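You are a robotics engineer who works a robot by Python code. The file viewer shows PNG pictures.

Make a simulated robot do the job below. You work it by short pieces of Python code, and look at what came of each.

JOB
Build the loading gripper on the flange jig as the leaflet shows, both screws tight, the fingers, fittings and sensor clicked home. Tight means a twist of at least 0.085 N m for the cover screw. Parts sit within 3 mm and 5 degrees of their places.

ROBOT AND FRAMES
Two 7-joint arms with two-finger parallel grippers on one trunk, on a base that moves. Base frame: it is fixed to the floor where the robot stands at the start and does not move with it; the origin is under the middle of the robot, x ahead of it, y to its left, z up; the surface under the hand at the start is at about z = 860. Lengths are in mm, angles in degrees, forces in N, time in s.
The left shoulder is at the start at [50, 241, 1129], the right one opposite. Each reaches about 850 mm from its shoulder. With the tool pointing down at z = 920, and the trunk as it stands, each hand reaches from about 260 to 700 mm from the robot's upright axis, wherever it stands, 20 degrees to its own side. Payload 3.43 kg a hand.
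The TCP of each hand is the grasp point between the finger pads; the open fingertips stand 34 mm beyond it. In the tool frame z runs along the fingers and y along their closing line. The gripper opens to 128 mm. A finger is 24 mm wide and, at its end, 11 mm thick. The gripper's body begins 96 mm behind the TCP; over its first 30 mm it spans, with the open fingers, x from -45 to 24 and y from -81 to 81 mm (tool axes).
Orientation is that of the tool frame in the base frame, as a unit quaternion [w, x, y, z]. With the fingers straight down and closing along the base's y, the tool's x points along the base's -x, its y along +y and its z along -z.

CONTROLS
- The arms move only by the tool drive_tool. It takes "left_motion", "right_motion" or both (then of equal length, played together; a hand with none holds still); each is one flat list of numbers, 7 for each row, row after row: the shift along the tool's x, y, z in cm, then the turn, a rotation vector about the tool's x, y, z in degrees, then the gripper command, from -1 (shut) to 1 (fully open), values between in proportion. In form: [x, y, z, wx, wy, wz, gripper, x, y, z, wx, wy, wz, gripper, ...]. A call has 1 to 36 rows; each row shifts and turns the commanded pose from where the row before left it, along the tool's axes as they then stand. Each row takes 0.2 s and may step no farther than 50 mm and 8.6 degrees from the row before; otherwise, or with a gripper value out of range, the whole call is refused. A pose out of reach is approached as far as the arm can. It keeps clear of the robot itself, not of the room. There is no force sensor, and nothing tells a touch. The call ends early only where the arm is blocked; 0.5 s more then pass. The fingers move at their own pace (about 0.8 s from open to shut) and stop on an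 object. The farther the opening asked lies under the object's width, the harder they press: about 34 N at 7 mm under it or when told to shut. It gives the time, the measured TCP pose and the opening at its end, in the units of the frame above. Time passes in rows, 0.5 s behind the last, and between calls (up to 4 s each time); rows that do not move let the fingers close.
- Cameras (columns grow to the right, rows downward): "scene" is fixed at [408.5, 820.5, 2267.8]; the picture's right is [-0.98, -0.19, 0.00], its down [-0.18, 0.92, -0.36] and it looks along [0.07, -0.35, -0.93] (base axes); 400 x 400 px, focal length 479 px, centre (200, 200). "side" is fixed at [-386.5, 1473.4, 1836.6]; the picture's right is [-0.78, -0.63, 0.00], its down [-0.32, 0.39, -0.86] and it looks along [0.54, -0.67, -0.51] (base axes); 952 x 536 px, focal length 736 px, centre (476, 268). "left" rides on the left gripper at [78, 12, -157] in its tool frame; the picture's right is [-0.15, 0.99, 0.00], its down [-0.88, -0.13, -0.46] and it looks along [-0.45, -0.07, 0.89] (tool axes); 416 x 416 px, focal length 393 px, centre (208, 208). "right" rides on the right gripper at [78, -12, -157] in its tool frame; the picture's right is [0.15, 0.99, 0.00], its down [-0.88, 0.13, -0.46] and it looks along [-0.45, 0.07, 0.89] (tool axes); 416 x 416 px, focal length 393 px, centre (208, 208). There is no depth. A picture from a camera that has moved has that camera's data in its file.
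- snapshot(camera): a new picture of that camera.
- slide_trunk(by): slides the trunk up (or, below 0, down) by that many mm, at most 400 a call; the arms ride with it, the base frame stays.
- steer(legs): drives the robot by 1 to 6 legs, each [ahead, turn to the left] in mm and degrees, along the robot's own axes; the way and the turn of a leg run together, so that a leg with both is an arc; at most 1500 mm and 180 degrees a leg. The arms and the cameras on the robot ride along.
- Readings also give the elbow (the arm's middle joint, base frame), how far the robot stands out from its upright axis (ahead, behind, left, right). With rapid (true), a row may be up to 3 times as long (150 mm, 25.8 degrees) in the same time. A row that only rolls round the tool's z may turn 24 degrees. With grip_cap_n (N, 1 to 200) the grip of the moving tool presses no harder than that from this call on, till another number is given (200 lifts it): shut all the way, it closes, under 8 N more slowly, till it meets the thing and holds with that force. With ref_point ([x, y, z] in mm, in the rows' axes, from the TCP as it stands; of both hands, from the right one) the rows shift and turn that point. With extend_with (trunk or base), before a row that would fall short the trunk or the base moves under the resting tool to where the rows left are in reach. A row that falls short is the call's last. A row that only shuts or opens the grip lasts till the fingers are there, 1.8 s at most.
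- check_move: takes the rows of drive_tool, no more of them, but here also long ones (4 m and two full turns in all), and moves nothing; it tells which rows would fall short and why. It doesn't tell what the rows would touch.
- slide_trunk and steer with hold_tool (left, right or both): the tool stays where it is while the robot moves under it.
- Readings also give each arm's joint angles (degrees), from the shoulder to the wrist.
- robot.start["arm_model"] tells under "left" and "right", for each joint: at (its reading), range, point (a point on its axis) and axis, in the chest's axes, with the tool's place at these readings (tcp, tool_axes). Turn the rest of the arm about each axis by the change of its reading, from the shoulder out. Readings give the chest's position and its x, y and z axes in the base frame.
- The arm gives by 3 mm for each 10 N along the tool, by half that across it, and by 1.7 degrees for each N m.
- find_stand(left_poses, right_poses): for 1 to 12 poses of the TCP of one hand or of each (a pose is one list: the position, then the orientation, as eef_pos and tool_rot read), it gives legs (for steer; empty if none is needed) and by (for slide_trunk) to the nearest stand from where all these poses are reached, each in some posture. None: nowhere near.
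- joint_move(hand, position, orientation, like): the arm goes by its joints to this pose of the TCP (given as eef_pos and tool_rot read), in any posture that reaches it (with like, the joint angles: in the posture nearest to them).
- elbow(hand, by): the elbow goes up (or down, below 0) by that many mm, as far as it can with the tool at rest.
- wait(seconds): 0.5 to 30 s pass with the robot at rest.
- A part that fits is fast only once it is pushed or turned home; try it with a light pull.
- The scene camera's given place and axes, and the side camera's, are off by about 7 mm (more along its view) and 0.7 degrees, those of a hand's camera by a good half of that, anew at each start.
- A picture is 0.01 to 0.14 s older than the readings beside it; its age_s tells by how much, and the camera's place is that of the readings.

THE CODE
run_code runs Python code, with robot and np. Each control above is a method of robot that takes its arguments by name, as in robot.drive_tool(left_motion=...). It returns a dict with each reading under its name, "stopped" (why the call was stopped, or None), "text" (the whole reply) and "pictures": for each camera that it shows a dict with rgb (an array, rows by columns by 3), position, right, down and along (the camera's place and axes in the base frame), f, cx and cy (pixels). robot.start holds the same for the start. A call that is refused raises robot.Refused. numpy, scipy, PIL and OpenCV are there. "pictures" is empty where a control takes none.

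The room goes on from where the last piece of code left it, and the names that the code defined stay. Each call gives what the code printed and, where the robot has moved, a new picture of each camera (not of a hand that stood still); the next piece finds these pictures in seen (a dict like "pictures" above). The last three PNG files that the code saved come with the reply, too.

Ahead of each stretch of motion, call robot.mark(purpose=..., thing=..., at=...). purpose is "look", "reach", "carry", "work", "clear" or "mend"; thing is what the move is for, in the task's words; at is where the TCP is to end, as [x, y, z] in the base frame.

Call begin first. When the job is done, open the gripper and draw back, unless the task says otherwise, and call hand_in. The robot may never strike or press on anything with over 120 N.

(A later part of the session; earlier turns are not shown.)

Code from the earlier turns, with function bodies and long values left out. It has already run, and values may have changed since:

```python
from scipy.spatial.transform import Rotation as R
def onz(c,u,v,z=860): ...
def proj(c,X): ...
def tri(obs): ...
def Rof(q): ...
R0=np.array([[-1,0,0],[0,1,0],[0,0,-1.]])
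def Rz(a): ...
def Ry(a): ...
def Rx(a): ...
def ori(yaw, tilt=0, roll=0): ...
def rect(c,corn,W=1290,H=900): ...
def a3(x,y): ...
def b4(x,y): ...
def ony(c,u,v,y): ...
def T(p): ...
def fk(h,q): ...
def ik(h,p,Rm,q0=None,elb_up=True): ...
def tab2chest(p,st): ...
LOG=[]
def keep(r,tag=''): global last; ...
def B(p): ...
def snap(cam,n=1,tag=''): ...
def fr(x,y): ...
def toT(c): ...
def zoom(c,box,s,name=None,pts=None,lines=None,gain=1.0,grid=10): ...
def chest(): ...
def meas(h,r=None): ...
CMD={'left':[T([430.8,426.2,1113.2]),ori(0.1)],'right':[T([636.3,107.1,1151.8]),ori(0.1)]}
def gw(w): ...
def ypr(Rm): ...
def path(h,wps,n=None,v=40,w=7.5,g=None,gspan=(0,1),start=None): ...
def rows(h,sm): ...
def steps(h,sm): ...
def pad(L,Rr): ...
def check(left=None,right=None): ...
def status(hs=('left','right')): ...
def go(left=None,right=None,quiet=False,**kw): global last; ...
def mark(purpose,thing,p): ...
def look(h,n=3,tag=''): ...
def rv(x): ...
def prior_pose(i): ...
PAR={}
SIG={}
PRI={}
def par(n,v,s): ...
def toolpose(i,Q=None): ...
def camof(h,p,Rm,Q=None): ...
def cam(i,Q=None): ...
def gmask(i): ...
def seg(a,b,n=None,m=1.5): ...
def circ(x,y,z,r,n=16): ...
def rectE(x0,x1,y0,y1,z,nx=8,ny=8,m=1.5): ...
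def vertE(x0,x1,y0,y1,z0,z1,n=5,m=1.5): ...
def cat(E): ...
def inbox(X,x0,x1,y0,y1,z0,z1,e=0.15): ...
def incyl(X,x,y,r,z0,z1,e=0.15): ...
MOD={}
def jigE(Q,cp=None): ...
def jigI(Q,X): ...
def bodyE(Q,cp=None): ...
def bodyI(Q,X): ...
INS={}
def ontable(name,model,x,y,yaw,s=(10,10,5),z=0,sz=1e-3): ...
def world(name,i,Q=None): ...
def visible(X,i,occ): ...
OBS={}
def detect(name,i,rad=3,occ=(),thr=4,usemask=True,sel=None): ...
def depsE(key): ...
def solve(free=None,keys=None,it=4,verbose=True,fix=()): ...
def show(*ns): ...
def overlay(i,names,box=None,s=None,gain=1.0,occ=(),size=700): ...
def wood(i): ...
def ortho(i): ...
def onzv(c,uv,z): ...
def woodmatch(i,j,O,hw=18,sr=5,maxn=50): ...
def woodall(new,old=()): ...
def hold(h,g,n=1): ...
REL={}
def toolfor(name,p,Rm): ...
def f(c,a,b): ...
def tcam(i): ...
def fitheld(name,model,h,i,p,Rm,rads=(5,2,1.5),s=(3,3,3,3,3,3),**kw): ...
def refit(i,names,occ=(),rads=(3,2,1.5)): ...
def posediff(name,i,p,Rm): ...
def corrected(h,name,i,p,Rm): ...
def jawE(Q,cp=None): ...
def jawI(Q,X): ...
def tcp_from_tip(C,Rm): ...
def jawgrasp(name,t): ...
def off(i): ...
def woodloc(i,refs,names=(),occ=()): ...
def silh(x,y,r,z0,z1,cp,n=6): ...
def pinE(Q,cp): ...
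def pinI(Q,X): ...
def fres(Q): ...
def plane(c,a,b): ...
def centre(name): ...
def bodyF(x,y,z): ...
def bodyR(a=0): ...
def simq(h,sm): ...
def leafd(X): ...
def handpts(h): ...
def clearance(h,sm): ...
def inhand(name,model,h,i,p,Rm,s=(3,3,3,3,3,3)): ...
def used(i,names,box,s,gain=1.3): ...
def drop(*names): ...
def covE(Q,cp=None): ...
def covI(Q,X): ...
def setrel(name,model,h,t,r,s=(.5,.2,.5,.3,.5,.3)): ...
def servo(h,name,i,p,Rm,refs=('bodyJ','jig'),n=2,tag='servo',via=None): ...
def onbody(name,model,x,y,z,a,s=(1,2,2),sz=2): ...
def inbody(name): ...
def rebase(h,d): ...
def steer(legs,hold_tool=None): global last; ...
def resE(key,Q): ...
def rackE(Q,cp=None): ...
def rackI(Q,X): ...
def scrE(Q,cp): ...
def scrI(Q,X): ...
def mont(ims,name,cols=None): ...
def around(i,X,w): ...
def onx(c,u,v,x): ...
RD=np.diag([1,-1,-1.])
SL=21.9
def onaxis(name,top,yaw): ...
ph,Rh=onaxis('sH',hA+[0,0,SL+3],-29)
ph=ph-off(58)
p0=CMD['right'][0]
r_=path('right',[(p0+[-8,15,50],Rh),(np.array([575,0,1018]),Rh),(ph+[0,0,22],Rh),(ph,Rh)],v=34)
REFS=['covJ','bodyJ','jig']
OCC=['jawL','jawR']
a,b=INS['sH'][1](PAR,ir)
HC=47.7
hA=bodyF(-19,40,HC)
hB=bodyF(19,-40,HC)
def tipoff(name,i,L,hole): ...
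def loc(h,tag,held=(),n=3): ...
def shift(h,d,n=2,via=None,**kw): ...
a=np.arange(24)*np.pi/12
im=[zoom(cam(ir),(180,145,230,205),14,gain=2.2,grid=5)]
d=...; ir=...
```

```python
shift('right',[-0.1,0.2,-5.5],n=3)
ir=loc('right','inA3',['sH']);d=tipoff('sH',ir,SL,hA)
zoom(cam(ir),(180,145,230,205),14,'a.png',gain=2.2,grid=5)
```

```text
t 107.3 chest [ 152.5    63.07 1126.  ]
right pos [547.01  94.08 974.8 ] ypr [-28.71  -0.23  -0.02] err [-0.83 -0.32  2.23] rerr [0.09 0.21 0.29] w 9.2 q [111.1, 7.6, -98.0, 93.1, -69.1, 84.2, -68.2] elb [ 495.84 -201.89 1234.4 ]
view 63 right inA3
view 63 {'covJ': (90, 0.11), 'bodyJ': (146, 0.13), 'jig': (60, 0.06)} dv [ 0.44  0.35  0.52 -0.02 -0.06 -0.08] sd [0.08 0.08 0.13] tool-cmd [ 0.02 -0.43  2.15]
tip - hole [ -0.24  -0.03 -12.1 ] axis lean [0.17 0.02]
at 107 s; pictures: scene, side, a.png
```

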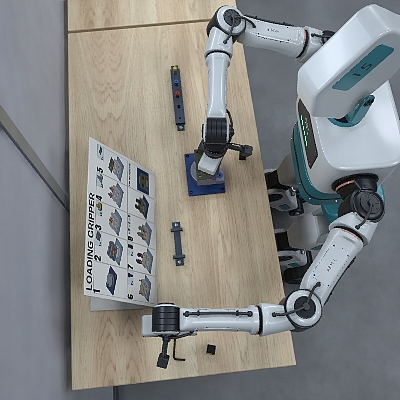

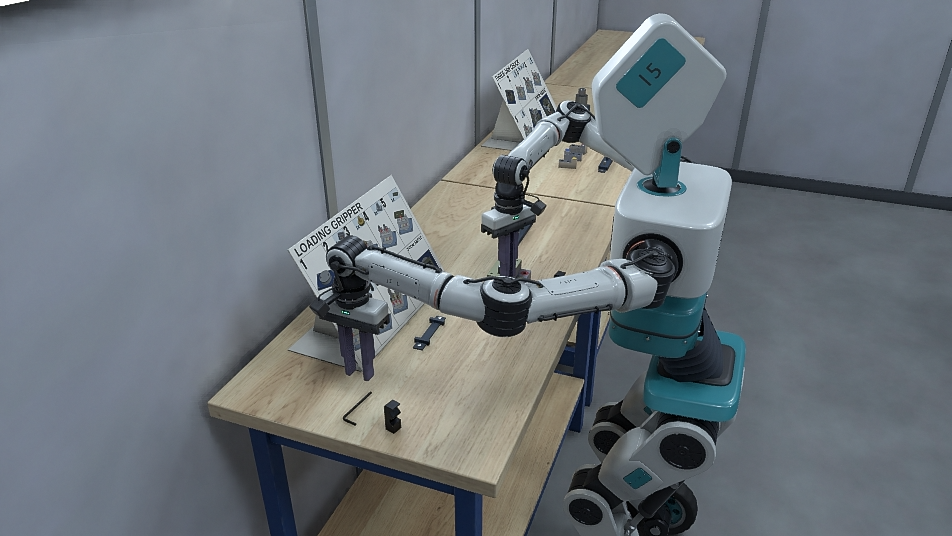

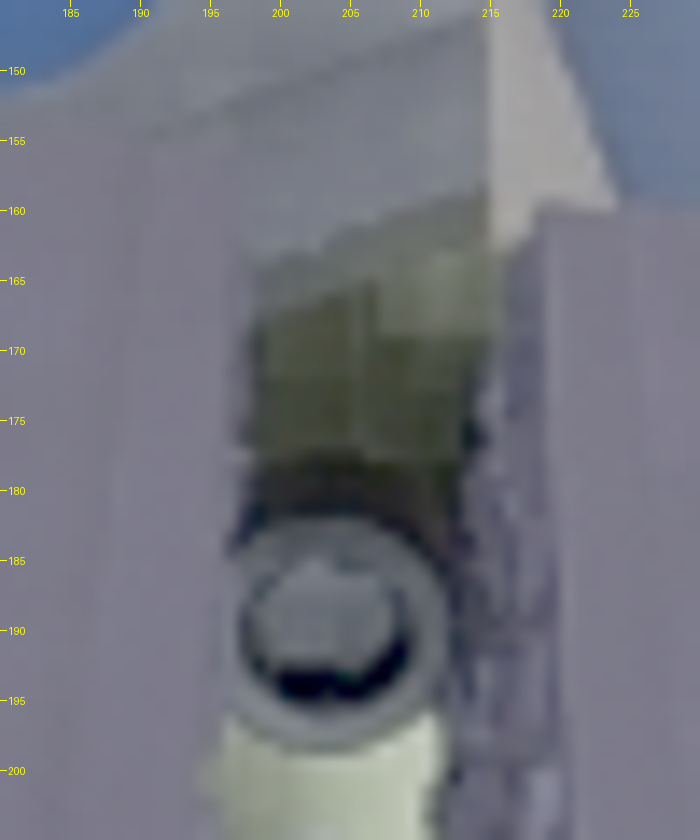

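```python
mark('clear','cover screw',CMD['right'][0])
p1=CMD['right'][0]+[0,0,2];R1=CMD['right'][1]
go(None,[(p1,R1,gw(20))])
ir=loc('right','relA',['sH'],n=6)
imA=zoom(cam(ir),(180,160,230,210),14,gain=2.2,grid=5,pts=proj(cam(ir),hA+[0,0,9.8]))
imA.save('a.png')
X1,e=tri([(cam(0),304,246.8),(cam(4),105.3,69),(cam(48),139.3,181.7),(cam(58),141.5,194)]);print(X1,e)
mont([zoom(cam(k),around(k,[633.5,-188.5,884.8],14),15,gain=2.2,grid=5,pts=proj(cam(k),[633.5,-188.5,884.8])) for k in (0,4,48,58)],'b.png')
```

```text
t 108.1 chest [ 152.72   63.11 1125.8 ]
right pos [546.91  94.11 974.7 ] ypr [-28.71  -0.23  -0.02] err [-0.92 -0.29  0.13] rerr [0.09 0.21 0.29] w 20.1 q [111.1, 7.6, -98.0, 93.2, -69.1, 84.2, -68.1] elb [ 495.84 -201.89 1234.4 ]
view 64 right relA
view 64 {'covJ': (86, 0.14), 'bodyJ': (149, 0.11), 'jig': (56, 0.07)} dv [ 0.47  0.32  0.54 -0.01 -0.06 -0.09] sd [0.08 0.08 0.13] tool-cmd [-0.04 -0.4   0.01]
[ 633.85 -188.6   881.84] [[-0.1, -0.1], [0.3, -0.2], [0.0, 0.3], [-0.2, 0.4]]
at 108 s; pictures: scene, right, side, a.png, b.png
```

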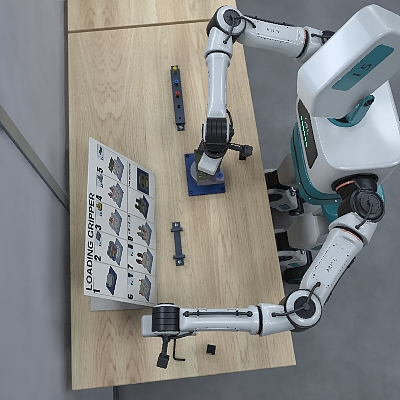

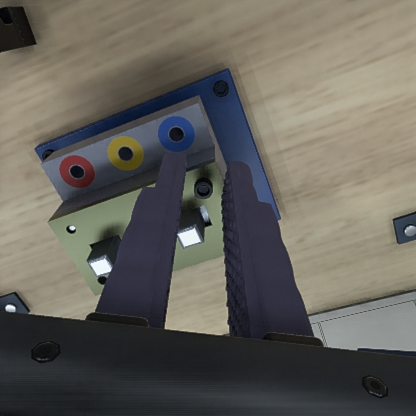

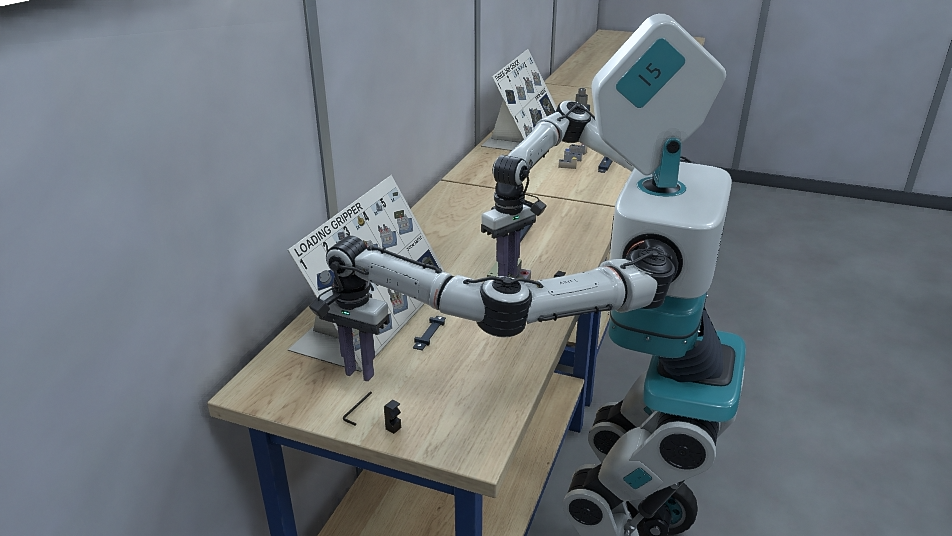

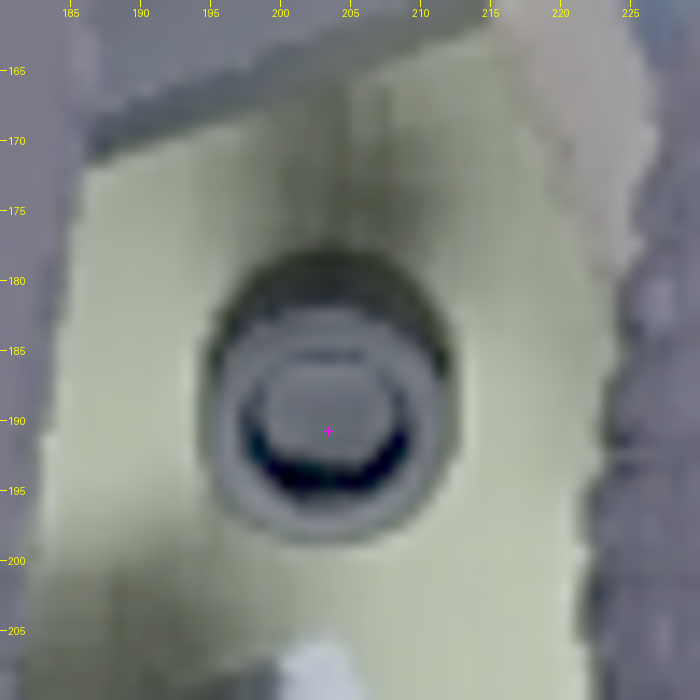

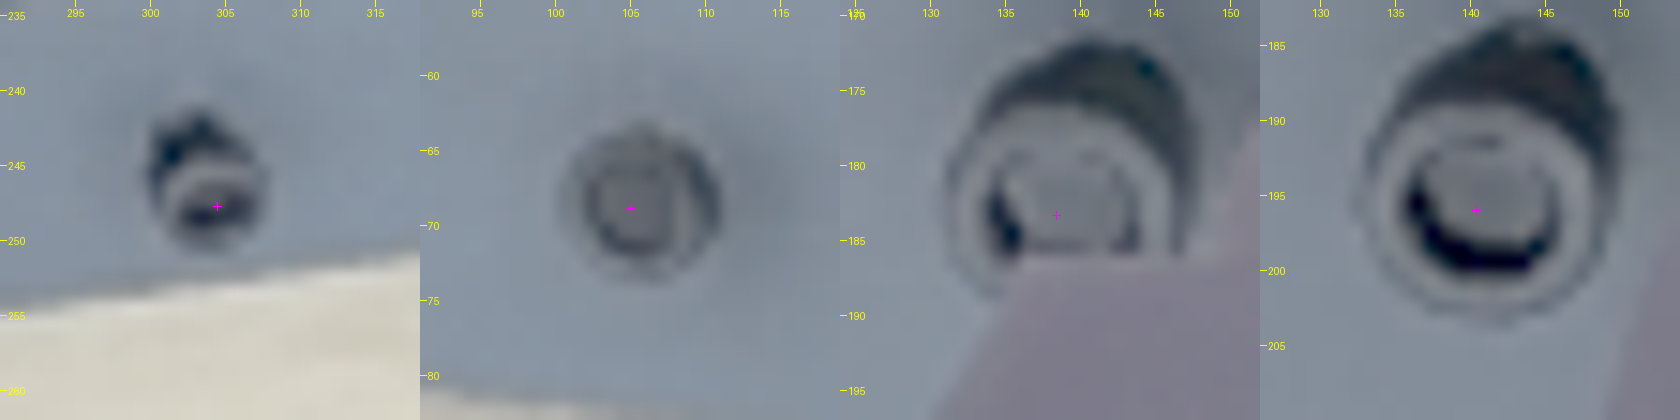

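```python
s1=np.array([633.6,-188.3,884.8]);R1=CMD['right'][1]
ps=s1-ori(-29,0)@[2.5,0,28.6]-np.array([2.2,0.1,-1.0])
p0=CMD['right'][0]
r_=path('right',[(p0+[-2,0,28],R1),(np.array([580,-20,1003]),R1),(ps+[-6,22,40],R1),(ps,R1)],v=36)
check(None,r_);print([np.round(p-[0,0,34]).tolist() for p,_,_ in r_])
mark('reach','cover screw',ps)
go(None,r_)
look('right',4,'atscrew1');i=len(LOG)-1
woodloc(i,[56,48,57,58,4,0],['rack'])
p,Rm=toolpose(i);print('screw top in tool',Rm.T@(s1-p))
zoom(cam(i),(180,150,230,205),14,'a.png',gain=2.2,grid=5,pts=proj(cam(i),s1))
```

```text
right (12, np.float64(43.2), np.float64(0.0))
every row is in reach
[[546.0, 94.0, 959.0], [547.0, 91.0, 969.0], [555.0, 64.0, 969.0], [567.0, 23.0, 969.0], [579.0, -17.0, 969.0], [589.0, -50.0, 967.0], [601.0, -84.0, 960.0], [612.0, -117.0, 949.0], [621.0, -147.0, 935.0], [628.0, -170.0, 918.0], [632.0, -184.0, 895.0], [634.0, -190.0, 880.0]]
t 111.0 chest [ 152.72   63.11 1126.1 ]
right pos [ 635.12 -189.26  914.2 ] ypr [-28.71  -0.34  -0.04] err [ 1.53  0.35 -0.2 ] rerr [0.13 0.32 0.29] w 20.1 q [104.5, 48.2, -105.4, 97.5, -80.9, 84.5, -103.6] elb [ 418.92 -397.03 1175.8 ]
view 65 right atscrew1
view 65 [0, 0, 0, 0, 4, 0] dv [ 0.32 -0.21  0.09  0.03 -0.02 -0.07] sd [0.07 0.11 0.21] tool-cmd [ 1.22 -0.12 -0.91]
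screw top in tool [ 1.62  0.72 28.7 ]
at 111 s; pictures: scene, right, side, a.png
```

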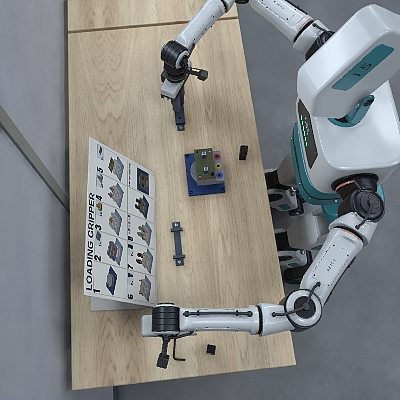

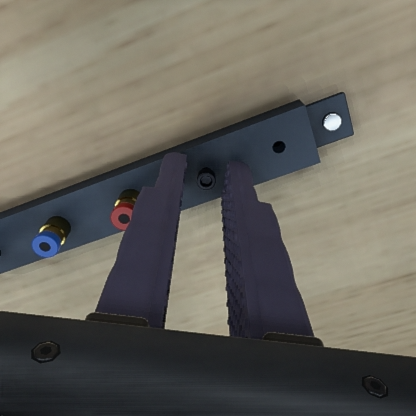

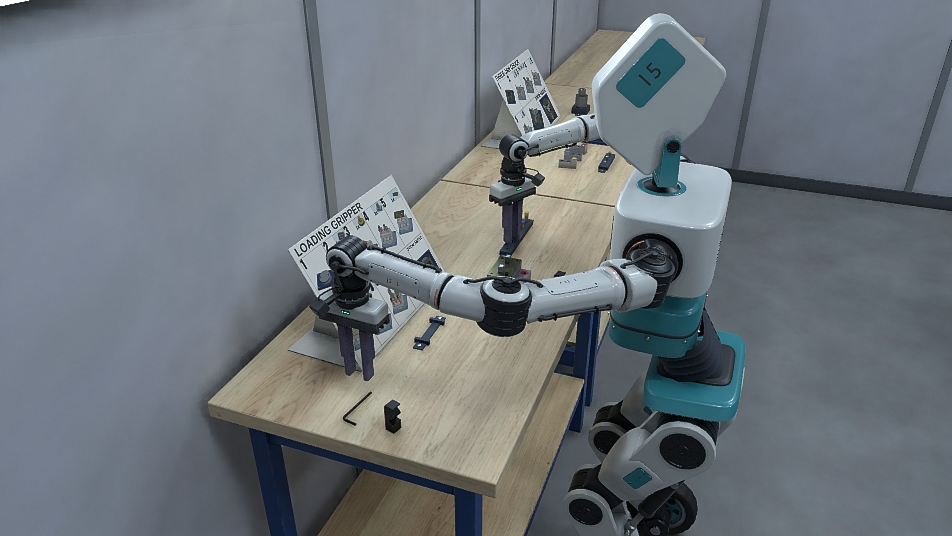

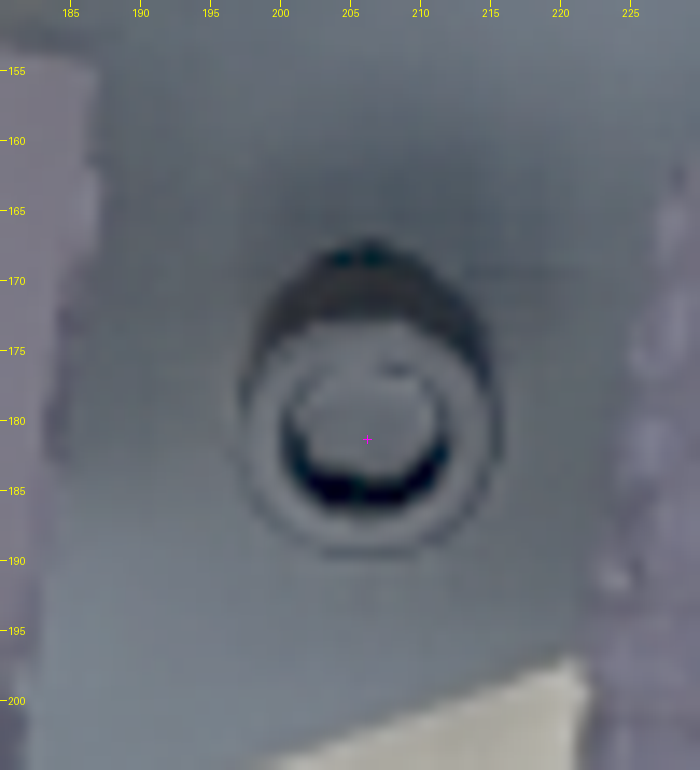

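```python
s1=onz(cam(i),206.3,181.2,884.8);p,Rm=toolpose(i);t=Rm.T@(s1-p);print(t)
p1=CMD['right'][0]+Rm@[-0.6,t[1],t[2]-27.8]
go(None,[(p1,R1,gw(20))]+[(p1,R1,-1)]*2)
look('right',4,'gripscrew1');ig=len(LOG)-1
woodloc(ig,[65,4],['rack'])
p,Rm=toolpose(ig);ts=Rm.T@(s1-p);print('screw top in tool',ts)
assert 7<last['right_grip_width']<11
mark('carry','cover screw',p1+[0,0,24])
go(None,path('right',[(p1+[0,0,24],R1)],n=3))
look('right',6,'liftscrew1');i=len(LOG)-1
woodloc(i,[65,4,48],['rack'])
mont([zoom(LOG[k],(180,140,230,200),14,gain=2.2,grid=5) for k in (ig,i)],'a.png')
```

```text
[ 1.72  0.74 28.7 ]
t 112.1 chest [ 152.72   63.11 1126.1 ]
right pos [ 635.28 -188.05  912.7 ] ypr [-28.71  -0.23  -0.02] err [ 0.81  1.2  -0.8 ] rerr [0.09 0.21 0.29] w 8.8 q [104.3, 47.9, -105.4, 97.2, -81.0, 84.4, -103.6] elb [ 419.89 -396.59 1173.9 ]
view 66 right gripscrew1
view 66 [6, 6] dv [ 0.89 -0.91 -0.13 -0.02 -0.01 -0.04] sd [0.06 0.09 0.17] tool-cmd [ 1.65  0.09 -1.16]
screw top in tool [ 2.63 -0.39 27.55]
t 113.2 chest [ 152.82   63.08 1126.1 ]
right pos [ 636.4  -188.82  937.  ] ypr [-28.71  -0.23  -0.02] err [ 1.94  0.43 -0.5 ] rerr [0.09 0.21 0.29] w 8.8 q [106.4, 47.8, -103.9, 96.6, -79.2, 87.3, -104.0] elb [ 422.43 -397.89 1185.2 ]
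view 67 right liftscrew1
view 67 [6, 9, 0] dv [ 0.69 -0.36  0.12 -0.02  0.01 -0.02] sd [0.06 0.11 0.18] tool-cmd [ 2.43 -0.01 -1.15]
at 113 s; pictures: scene, right, side, a.png
```

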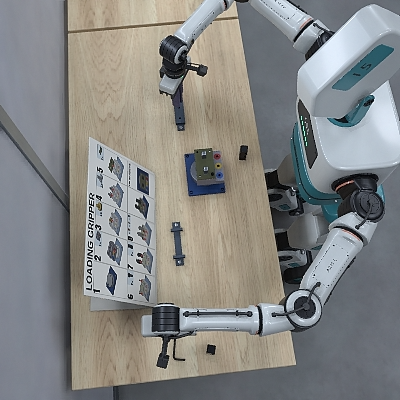

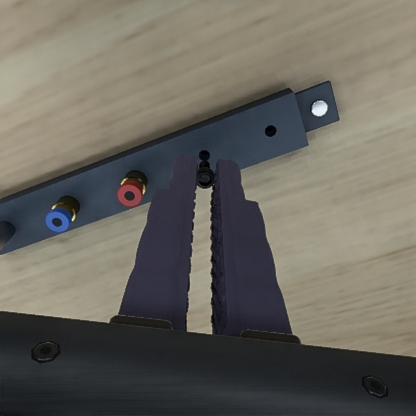

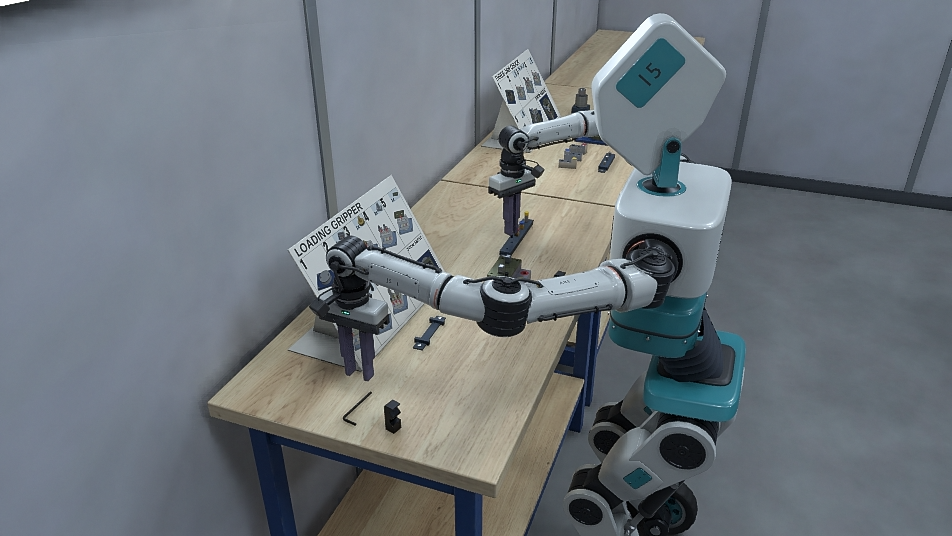

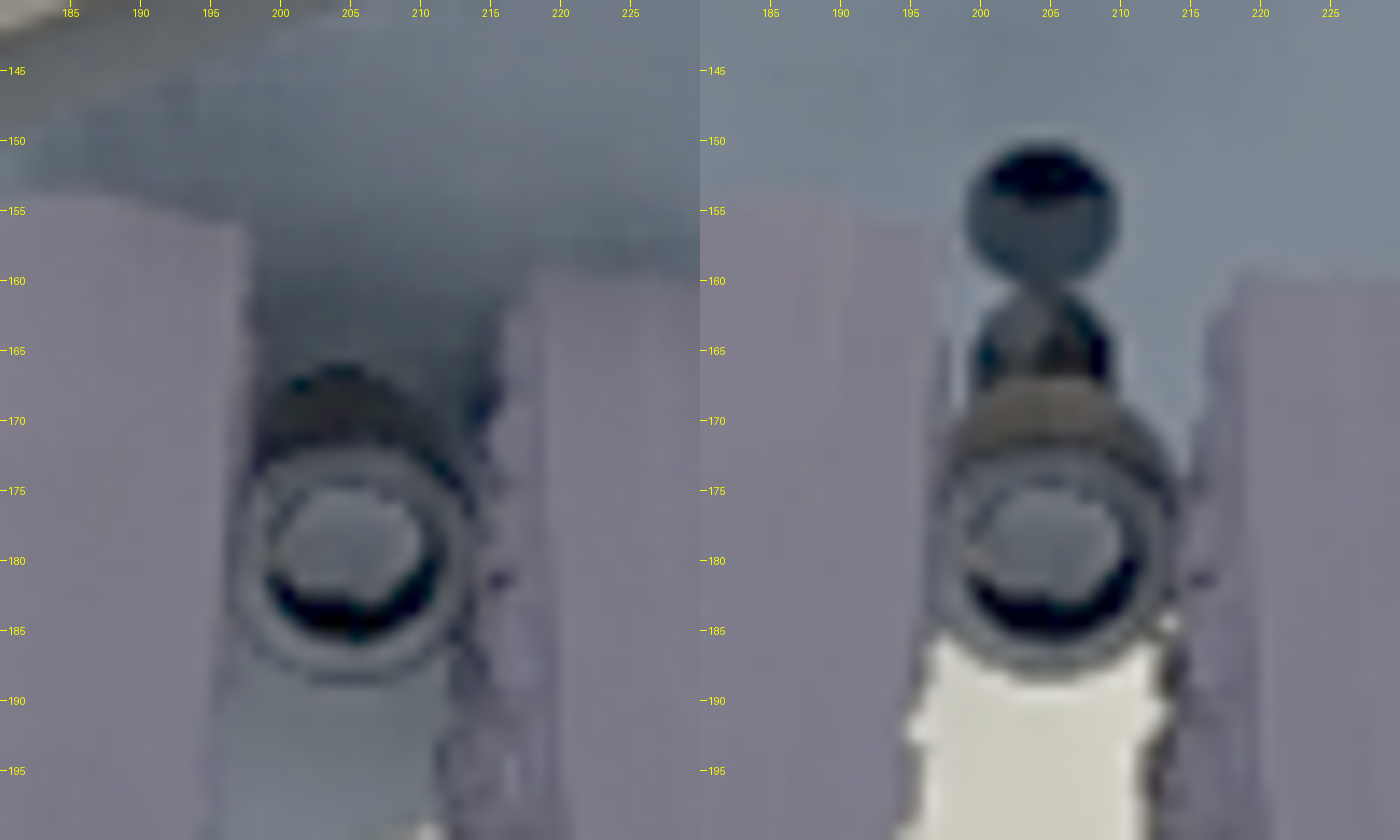

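```python
tc=tcam(67);top=onz(tc,204.9,180,27.55);tip=onz(tc,204.9,160.3,49.4)-[2.1,0,0];print(top,tip)
setrel('sH2','scr','right',[(top[0]+tip[0])/2,tip[1],27.55],RD)
t,_=REL['sH2']();R1=CMD['right'][1];Ract=toolpose(67)[1]
ph=hB+[0,0,SL+2.5]-Ract@t-np.array([0.4,0,-0.2])
p0=CMD['right'][0]
r_=path('right',[(p0+[-4,15,42],R1),(ph+[12,-50,14],R1),(ph+[1,-4,7],R1),(ph,R1)],v=32)
check(None,r_);print([np.round(p-[0,0,50]).tolist() for p,_,_ in r_])
mark('carry','cover screw',ph)
go(None,r_)
ir=loc('right','hoverB',['sH2']);d=tipoff('sH2',ir,SL,hB)
a=np.arange(24)*np.pi/12
mont([overlay(ir,REFS+OCC+['sH2'],(100,60,340,280),3.5,gain=1.4),zoom(cam(ir),(180,140,230,200),13,gain=2.2,grid=5,pts=proj(cam(ir),hB+np.c_[3*np.cos(a),3*np.sin(a),0*a]))],'a.png')
```

```text
[ 2.76 -0.11 27.55] [ 2.89 -0.65 49.4 ]
right (10, np.float64(32.9), np.float64(0.0))
every row is in reach
[[634.0, -187.0, 901.0], [631.0, -178.0, 925.0], [628.0, -163.0, 935.0], [623.0, -139.0, 943.0], [618.0, -109.0, 948.0], [612.0, -77.0, 952.0], [606.0, -46.0, 953.0], [599.0, -17.0, 952.0], [593.0, 6.0, 948.0], [592.0, 12.0, 939.0]]
t 115.5 chest [ 153.38   60.81 1127.7 ]
right pos [592.31  11.74 988.9 ] ypr [-28.71  -0.22  -0.14] err [ 0.45 -0.34 -0.56] rerr [-0.02  0.26  0.29] w 8.8 q [111.3, 20.2, -99.0, 94.1, -70.0, 87.4, -79.3] elb [ 481.58 -266.65 1230.6 ]
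view 68 right hoverB
view 68 {'covJ': (137, 0.19), 'bodyJ': (81, 0.12), 'jig': (44, 0.11)} dv [ 0.31 -0.   -0.48 -0.03 -0.06  0.01] sd [0.07 0.07 0.14] tool-cmd [ 1.04 -0.63 -0.95]
tip - hole [ 0.57 -0.69  1.75] axis lean [0.19 0.05]
at 115 s; pictures: scene, right, side, a.png
```

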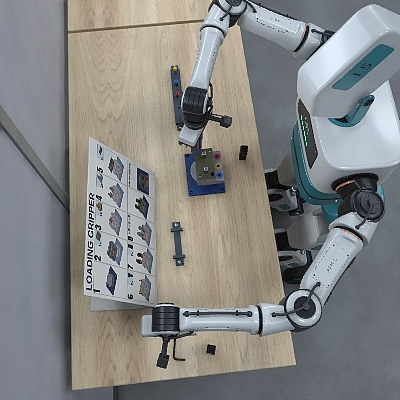

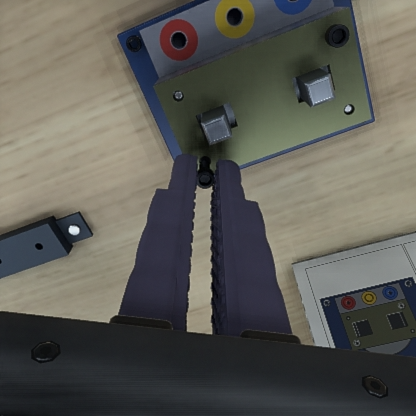

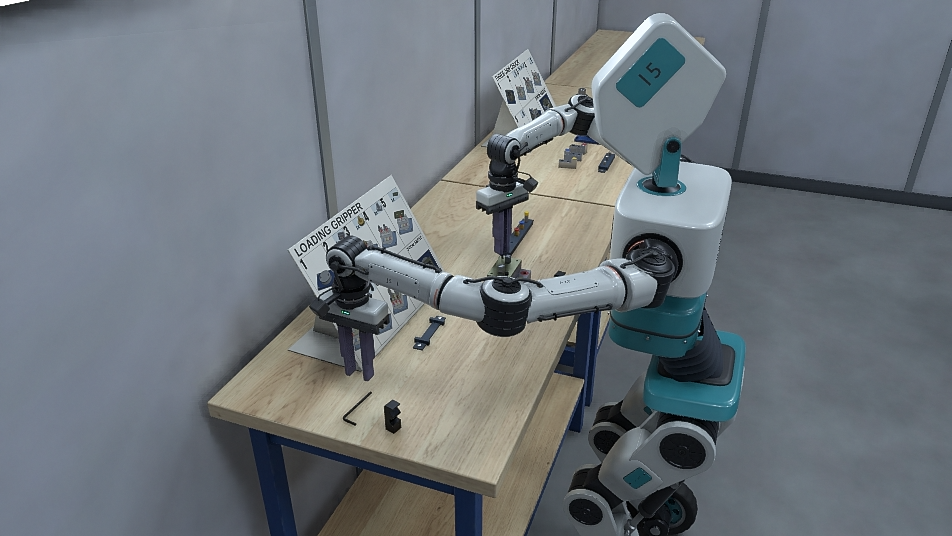

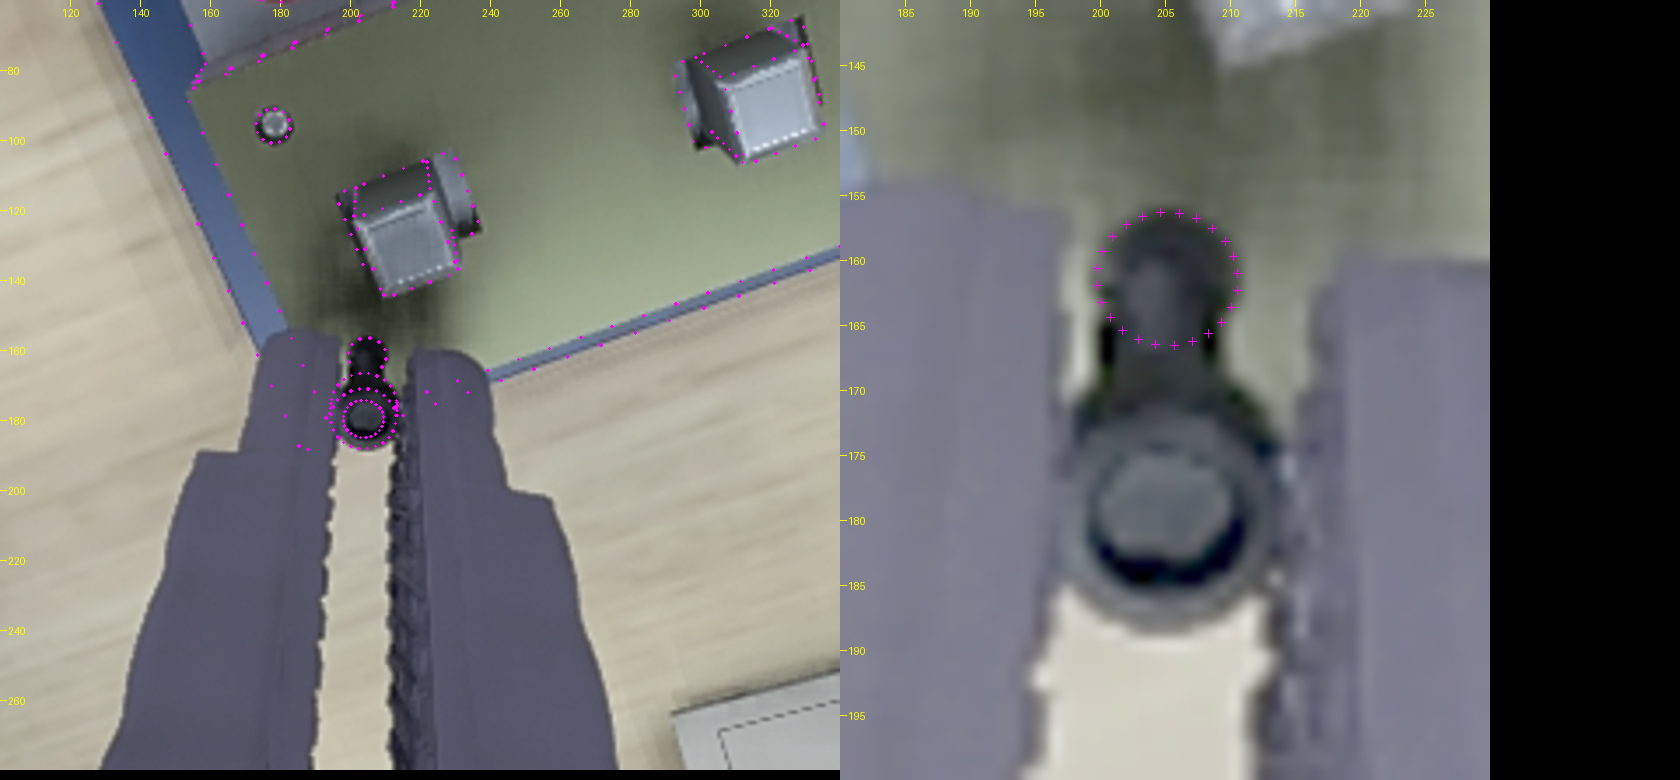

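```python
shift('right',[-d[0]*.8,-d[1]*.7,-5.5],n=3,via=[-d[0]*.8,-d[1]*.7,-1.0])
ir=loc('right','inB',['sH2']);d=tipoff('sH2',ir,SL,hB)
im=[zoom(cam(ir),(180,140,230,200),11,gain=2.2,grid=5)]
if d[2]<-2.8:
    shift('right',[-d[0]*.5,-d[1]*.5,-13.3-d[2]],n=4)
    ir=loc('right','inB2',['sH2']);d=tipoff('sH2',ir,SL,hB)
    im.append(zoom(cam(ir),(180,140,230,200),11,gain=2.2,grid=5))
    if d[2]<-11:
        mark('clear','cover screw',CMD['right'][0])
        go(None,[(CMD['right'][0]+[0,0,1.2],R1,gw(20))])
        ir=loc('right','relB',['sH2'],n=6)
        im.append(zoom(cam(ir),(180,140,230,200),11,gain=2.2,grid=5,pts=proj(cam(ir),hB+[0,0,9.8])))
mont(im,'a.png')
```

```text
t 116.2 chest [ 153.32   60.94 1127.7 ]
right pos [591.56  12.7  982.9 ] ypr [-28.82  -0.1   -0.13] err [ 0.15  0.14 -1.06] rerr [-0.06  0.15  0.18] w 8.8 q [110.9, 20.2, -99.3, 94.5, -70.5, 86.9, -78.9] elb [ 482.6  -264.35 1226.8 ]
view 69 right inB
view 69 {'covJ': (134, 0.18), 'bodyJ': (96, 0.13), 'jig': (45, 0.08)} dv [ 0.13  0.62  0.19  0.01 -0.07  0.04] sd [0.07 0.07 0.13] tool-cmd [ 0.49  0.17 -0.79]
tip - hole [-0.39  0.6  -3.6 ] axis lean [0.14 0.04]
t 117.2 chest [ 153.1   60.9 1127.7]
right pos [591.94  11.54 975.6 ] ypr [-28.82  -0.11  -0.01] err [ 0.33 -0.72  1.34] rerr [0.04 0.11 0.18] w 8.8 q [110.1, 20.4, -99.7, 95.0, -71.3, 86.1, -78.8] elb [ 485.03 -266.66 1223.  ]
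view 70 right inB2
view 70 {'covJ': (123, 0.3), 'bodyJ': (94, 0.19), 'jig': (45, 0.18)} dv [ 0.01 -0.14 -0.78  0.02 -0.05 -0.18] sd [0.07 0.06 0.13] tool-cmd [ 0.19 -0.42  0.42]
tip - hole [ -0.44  -0.17 -12.09] axis lean [ 0.08 -0.09]
t 117.9 chest [ 153.32   60.94 1127.6 ]
right pos [592.06  11.6  975.5 ] ypr [-28.82  -0.11  -0.01] err [ 0.46 -0.65  0.04] rerr [0.04 0.11 0.18] w 19.7 q [110.1, 20.4, -99.7, 95.1, -71.3, 86.1, -78.7] elb [ 485.03 -266.66 1223.  ]
view 71 right relB
view 71 {'covJ': (122, 0.35), 'bodyJ': (92, 0.21), 'jig': (46, 0.18)} dv [-0.01 -0.16 -0.71  0.01 -0.05 -0.2 ] sd [0.07 0.06 0.13] tool-cmd [ 0.28 -0.4  -0.82]
at 118 s; pictures: scene, right, side, a.png
```

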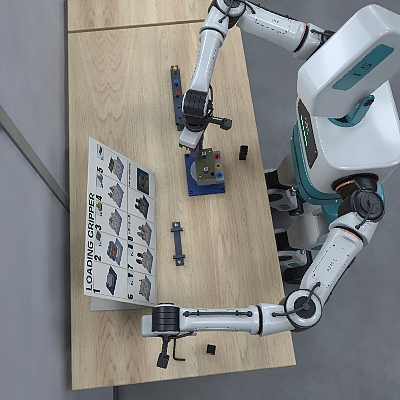

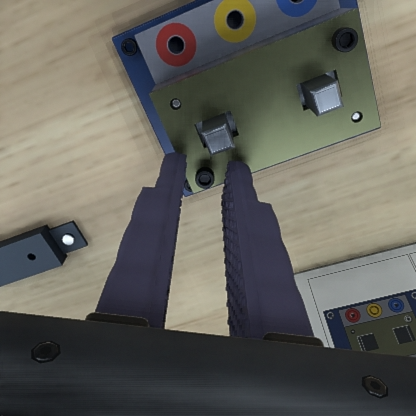

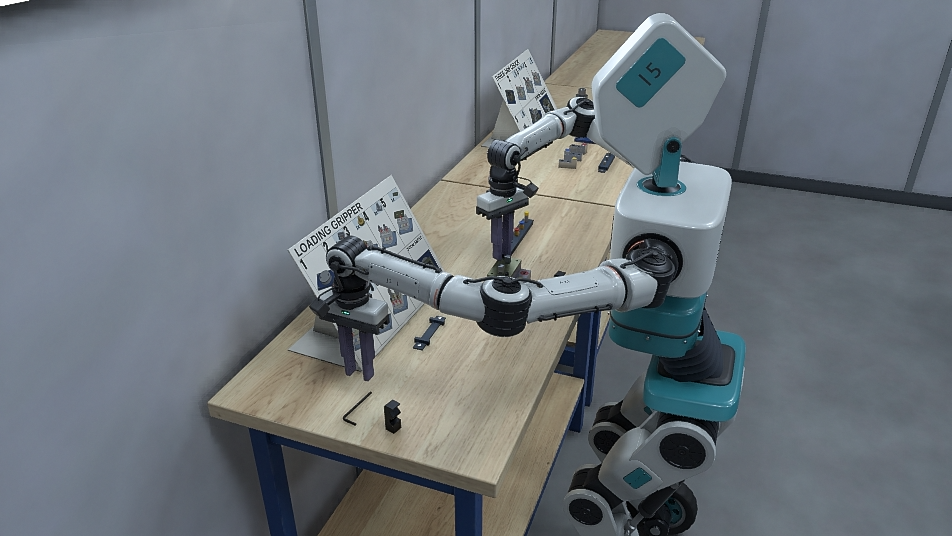

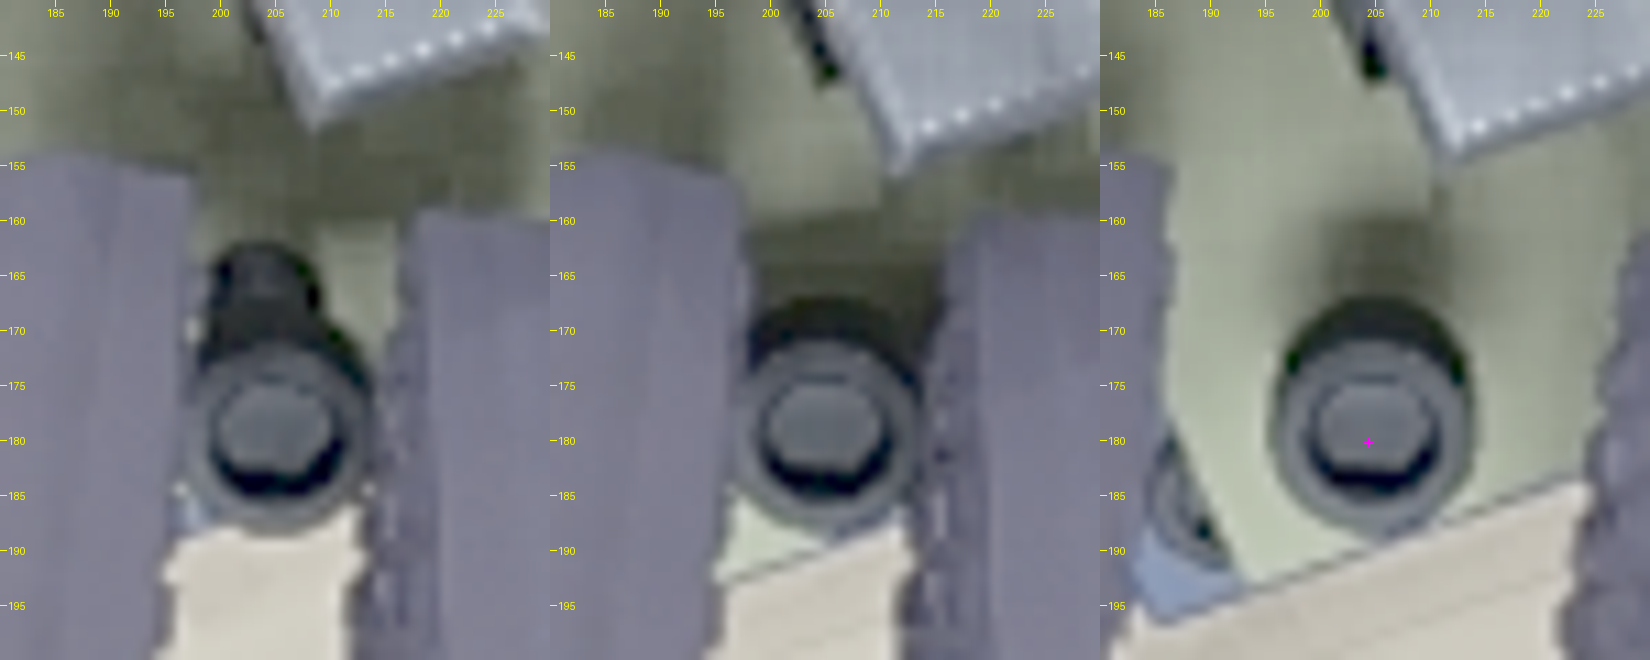

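```python
def renew(views,rads=(2,1.5)):
    """body and cover may shift within their pin play: refit them to the latest views only"""
    for k in list(OBS):
        if k[0] in('bodyJ','covJ') and k[1] not in views: OBS.pop(k)
    for rad in rads:
        for i in views:
            for n in REFS: detect(n,i,rad,occ=[o for o in REFS+OCC if o!=n and not(n=='covJ' and o=='bodyJ')])
        solve(['p_bodyJ','p_covJ']+['v%d'%i for i in views],verbose=False)
    show('p_bodyJ','p_covJ');print({k:round(float(np.median(np.abs(resE(k,PAR))))*.5,2) for k in OBS if k[1] in views})
show('p_bodyJ','p_covJ');renew([70,71])
c=cam(55);zk=PAR['z0'][0]+2.5
a1,a2,b1,b2=[onz(c,u,v,zk) for u,v in((193.3,50),(201.4,175.3),(135.4,30.6),(178,28.2))]
dk=(a2-a1)/np.linalg.norm(a2-a1);kb=a1+dk*((b2-a1)@dk);print(a1,a2,b1,b2,'bend',kb,'long',(a2-kb)@dk,'short',np.linalg.norm(b1-kb),'heading',np.degrees(np.arctan2(dk[1],dk[0])))
# key model: origin at the bend's corner, long leg along +x, short leg along -y
par('d_key',[95,34,2.89],[2,2,.2])
def keyE(Q,cp):
    L,S,r=Q['d_key'];ang=np.arange(6)*np.pi/3;E=[]
    for leg in (0,1):
        o=np.c_[r*np.cos(ang),r*np.sin(ang)];c2=np.array([cp[1],cp[2]]) if leg==0 else np.array([cp[0],cp[2]])
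        n=np.array([-c2[1],c2[0]]);s=o@n
        for k in (s.argmin(),s.argmax()):
            E.append(seg((12,o[k,0],o[k,1]),(L,o[k,0],o[k,1]),30) if leg==0 else seg((o[k,0],-12,o[k,1]),(o[k,0],-S,o[k,1]),8))
    zs=-2.5 if cp[0]>L else 2.5
    E.append(seg((L,-1.4,zs*np.sign(cp[2])),(L,1.4,zs*np.sign(cp[2])),3,.2));E.append(seg((-1.4,-S,2.5*np.sign(cp[2])*(1 if cp[1]>-S else -1)),(1.4,-S,2.5*np.sign(cp[2])*(1 if cp[1]>-S else -1)),3,.2))
    return cat(E)
MOD['key']=(keyE,lambda Q,X:np.zeros(X.shape[:-1],bool),['d_key'])
PAR['d_key'][:2]=[(a2-kb)@dk,np.linalg.norm(b1-kb)];PRI['d_key'][:2]=PAR['d_key'][:2]
ontable('key0','key',kb[0],kb[1],np.degrees(np.arctan2(dk[1],dk[0])),z=2.5)
for rad in (2.5,1.5):
    detect('key0',55,rad);solve(['p_key0','d_key'],verbose=False)
show('p_key0','d_key');print(off(55))
overlay(55,['key0'],(125,10,225,190),5,gain=1.5).save('a.png')
```

```text
p_bodyJ [569.95  52.66   0.62  30.18] +- [0.15 0.15 0.05 0.15]
p_covJ [569.97  52.54   0.62  73.  ] +- [0.04 0.03 0.05 0.08]
p_bodyJ [570.18  52.65   1.    30.41] +- [0.1  0.1  0.06 0.31]
p_covJ [570.18  52.56   1.07  73.76] +- [0.11 0.1  0.06 0.23]
{('covJ', 70): 0.28, ('bodyJ', 70): 0.13, ('jig', 70): 0.09, ('covJ', 71): 0.29, ('bodyJ', 71): 0.1, ('jig', 71): 0.08}
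[705.98 591.52 861.94] [694.05 512.25 861.94] [675.34 608.5  861.94] [699.85 604.78 861.94] bend [707.8  603.58 861.94] long 92.35935087808987 short 32.83102780415313 heading -98.56254432524217
p_key0 [707.99 603.39 -98.61   2.5 ] +- [0.09 0.08 0.1  0.  ]
d_key [91.84 32.93  2.71] +- [0.23 0.19 0.03]
[-2.41  0.71 -1.19]
at 118 s; pictures: a.png
```

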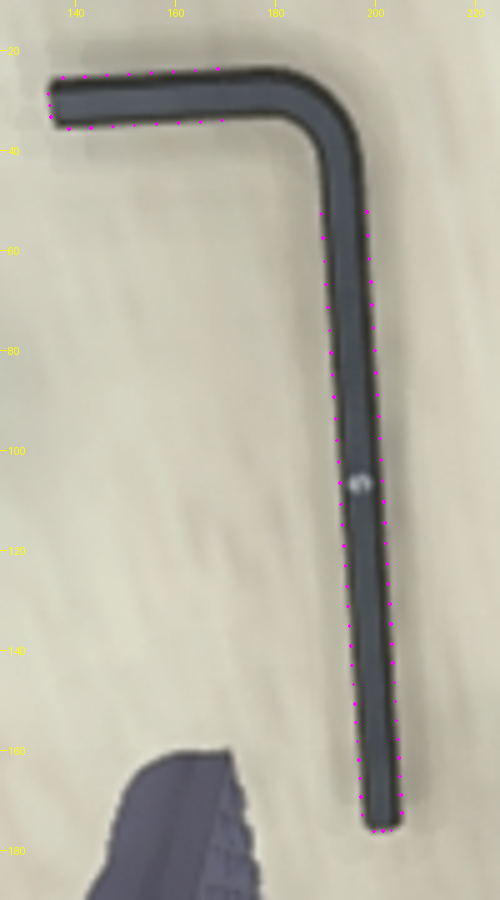

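```python
drop('covJ');PAR['d_cov'][2]=6;PRI['d_cov'][2]=6;SIG['d_cov'][2]=.05;PAR['p_covJ'][3]=PAR['p_bodyJ'][3]+41.9
renew([70,71],rads=(2.5,1.5,1.2));inbody('covJ')
GX_=66.;GZ=31.4;RXK=27.
MR=np.array([[0,0,1],[1,0,0],[0,1,0.]])
def keyposes(pk,RK):
    Rl=RK@R0;pl=pk+RK@[GX_,0,GZ]
    Rr=RK@MR;pr=pk+RK@[RXK-34,0,0]
    return (pl,Rl),(pr,Rr)
pk0,RK0=INS['key0'][1](PAR,0)
(pl0,Rl0),_=keyposes(pk0,RK0);print(pl0,ypr(Rl0))
pkH=np.array([548,150,1025.]);PSI=55;RKH=Rz(PSI)@Ry(45)
(plH,RlH),(prH,RrH)=keyposes(pkH,RKH);print(plH,prH)
l1=path('left',[(pl0,Rl0)],n=7)
l2=path('left',[(pl0+[-2,-2,45],Rl0),(np.array([660,440,985]),ori(-45,-8)),(np.array([615,290,1010]),ori(15,-28)),(plH,RlH)],start=(pl0,Rl0),v=36,w=7.6)
p0=CMD['right'][0];prP=prH-RrH[:,2]*55
r1=path('right',[(p0+[0,0,35],CMD['right'][1]),(prP,RrH)],v=30)
check(l1+l2,r1);clearance('left',l1+l2)
print(simq('left',l1+l2)[-1],simq('right',r1)[-1])
```

```text
p_bodyJ [570.18  52.64   1.    30.4 ] +- [0.1  0.1  0.06 0.31]
p_covJ [570.21  52.59   1.13  72.61] +- [0.11 0.1  0.06 0.23]
{('bodyJ', 70): 0.11, ('jig', 70): 0.09, ('bodyJ', 71): 0.1, ('jig', 71): 0.08, ('covJ', 70): 0.2, ('covJ', 71): 0.25}
covJ in body [ 0.04 -0.05 42.2 ] yaw 0.13 sd [0.11 0.1  0.06 0.23]
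[698.11 538.14 893.34] [-98.61  -0.     0.  ]
[ 587.5   206.42 1000.53] [ 545.16  145.95 1029.95]
left (32, np.float64(27.1), np.float64(7.2))
right (32, np.float64(25.9), np.float64(6.4))
every row is in reach
left leaflet [77, 74, 70, 67, 63, 61, 59, 65, 76, 81, 84, 84, 85, 88, 93, 99, 107, 115, 123, 132, 134, 134, 135, 136, 138, 137, 133, 128, 125, 124, 124, 124] zmin 859
[100.85  45.06 -99.38  82.9  142.78 -88.07  90.97   0.  ] [ 114.34   30.94  -88.64  130.04 -100.78   57.06  -34.47    0.  ]
at 118 s; pictures: scene, side
```

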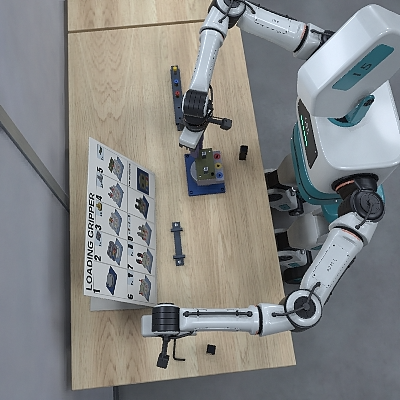

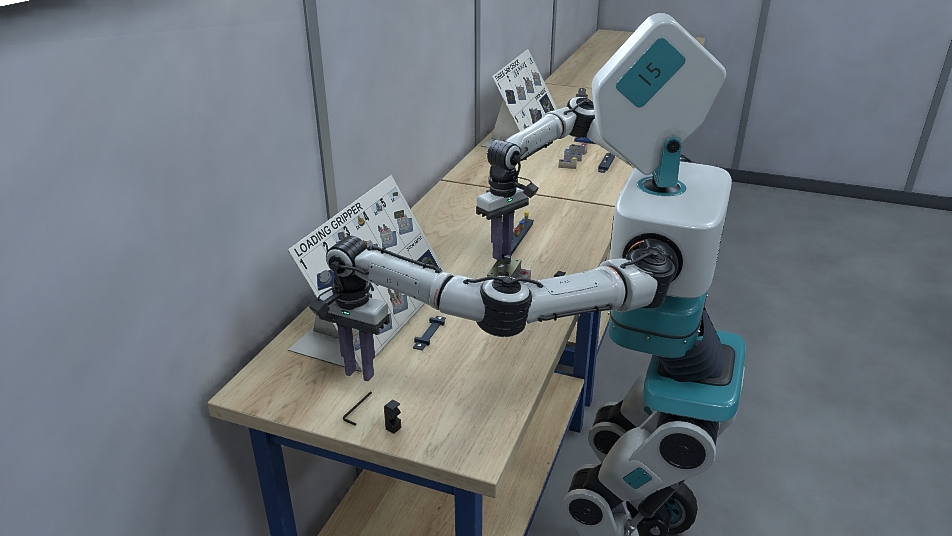

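```python
o=off(55);pl0c=pl0-o+[0,0,1.2]
l1=path('left',[(pl0c+[0,0,15],Rl0),(pl0c,Rl0)],n=len(r1),g=gw(20))
r1=path('right',[(p0+[0,0,35],CMD['right'][1]),(prP,RrH)],v=30,g=gw(26))
mark('reach','hex key',pl0c)
go(l1,r1)
look('left',4,'atkey');il=len(LOG)-1
woodloc(il,[55,13,3,24,9],['key0'])
p,Rm=toolpose(il);print('key in tool',Rm.T@(pk0-p),R.from_matrix(Rm.T@RK0@R0).as_rotvec(degrees=True),'tips above table',p[2]-34-PAR['z0'][0])
overlay(il,['key0'],(110,0,260,230),4,gain=1.5).save('a.png')
```

```text
t 120.7 chest [ 153.15   61.41 1125.6 ]
left pos [699.34 537.62 894.1 ] ypr [-98.33   0.06  -0.25] err [-1.18  0.2  -1.62] rerr [-0.03  0.25  0.28] w 20.6 q [92.4, 54.3, -93.3, 59.4, 91.9, -89.7, -93.3] elb [ 399.96  543.09 1131.8 ]
right pos [ 523.08  114.68 1068.5 ] ypr [-34.75  -0.13  44.96] err [ 0.23  0.59 -0.34] rerr [0.04 0.13 0.25] w 31.0 q [116.7, 31.3, -90.5, 129.9, -99.3, 54.8, -34.9] elb [ 449.7  -326.13 1252.2 ]
view 72 left atkey
view 72 [4, 0, 0, 0, 0] dv [-0.15  0.39  0.39  0.   -0.01  0.01] sd [0.05 0.06 0.21] tool-cmd [-1.5  -0.1  -1.52]
key in tool [66.66 -0.52 32.29] [-0.22 -0.02  0.33] tips above table 0.7679806427880749
at 121 s; pictures: scene, right, left, side, a.png
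```

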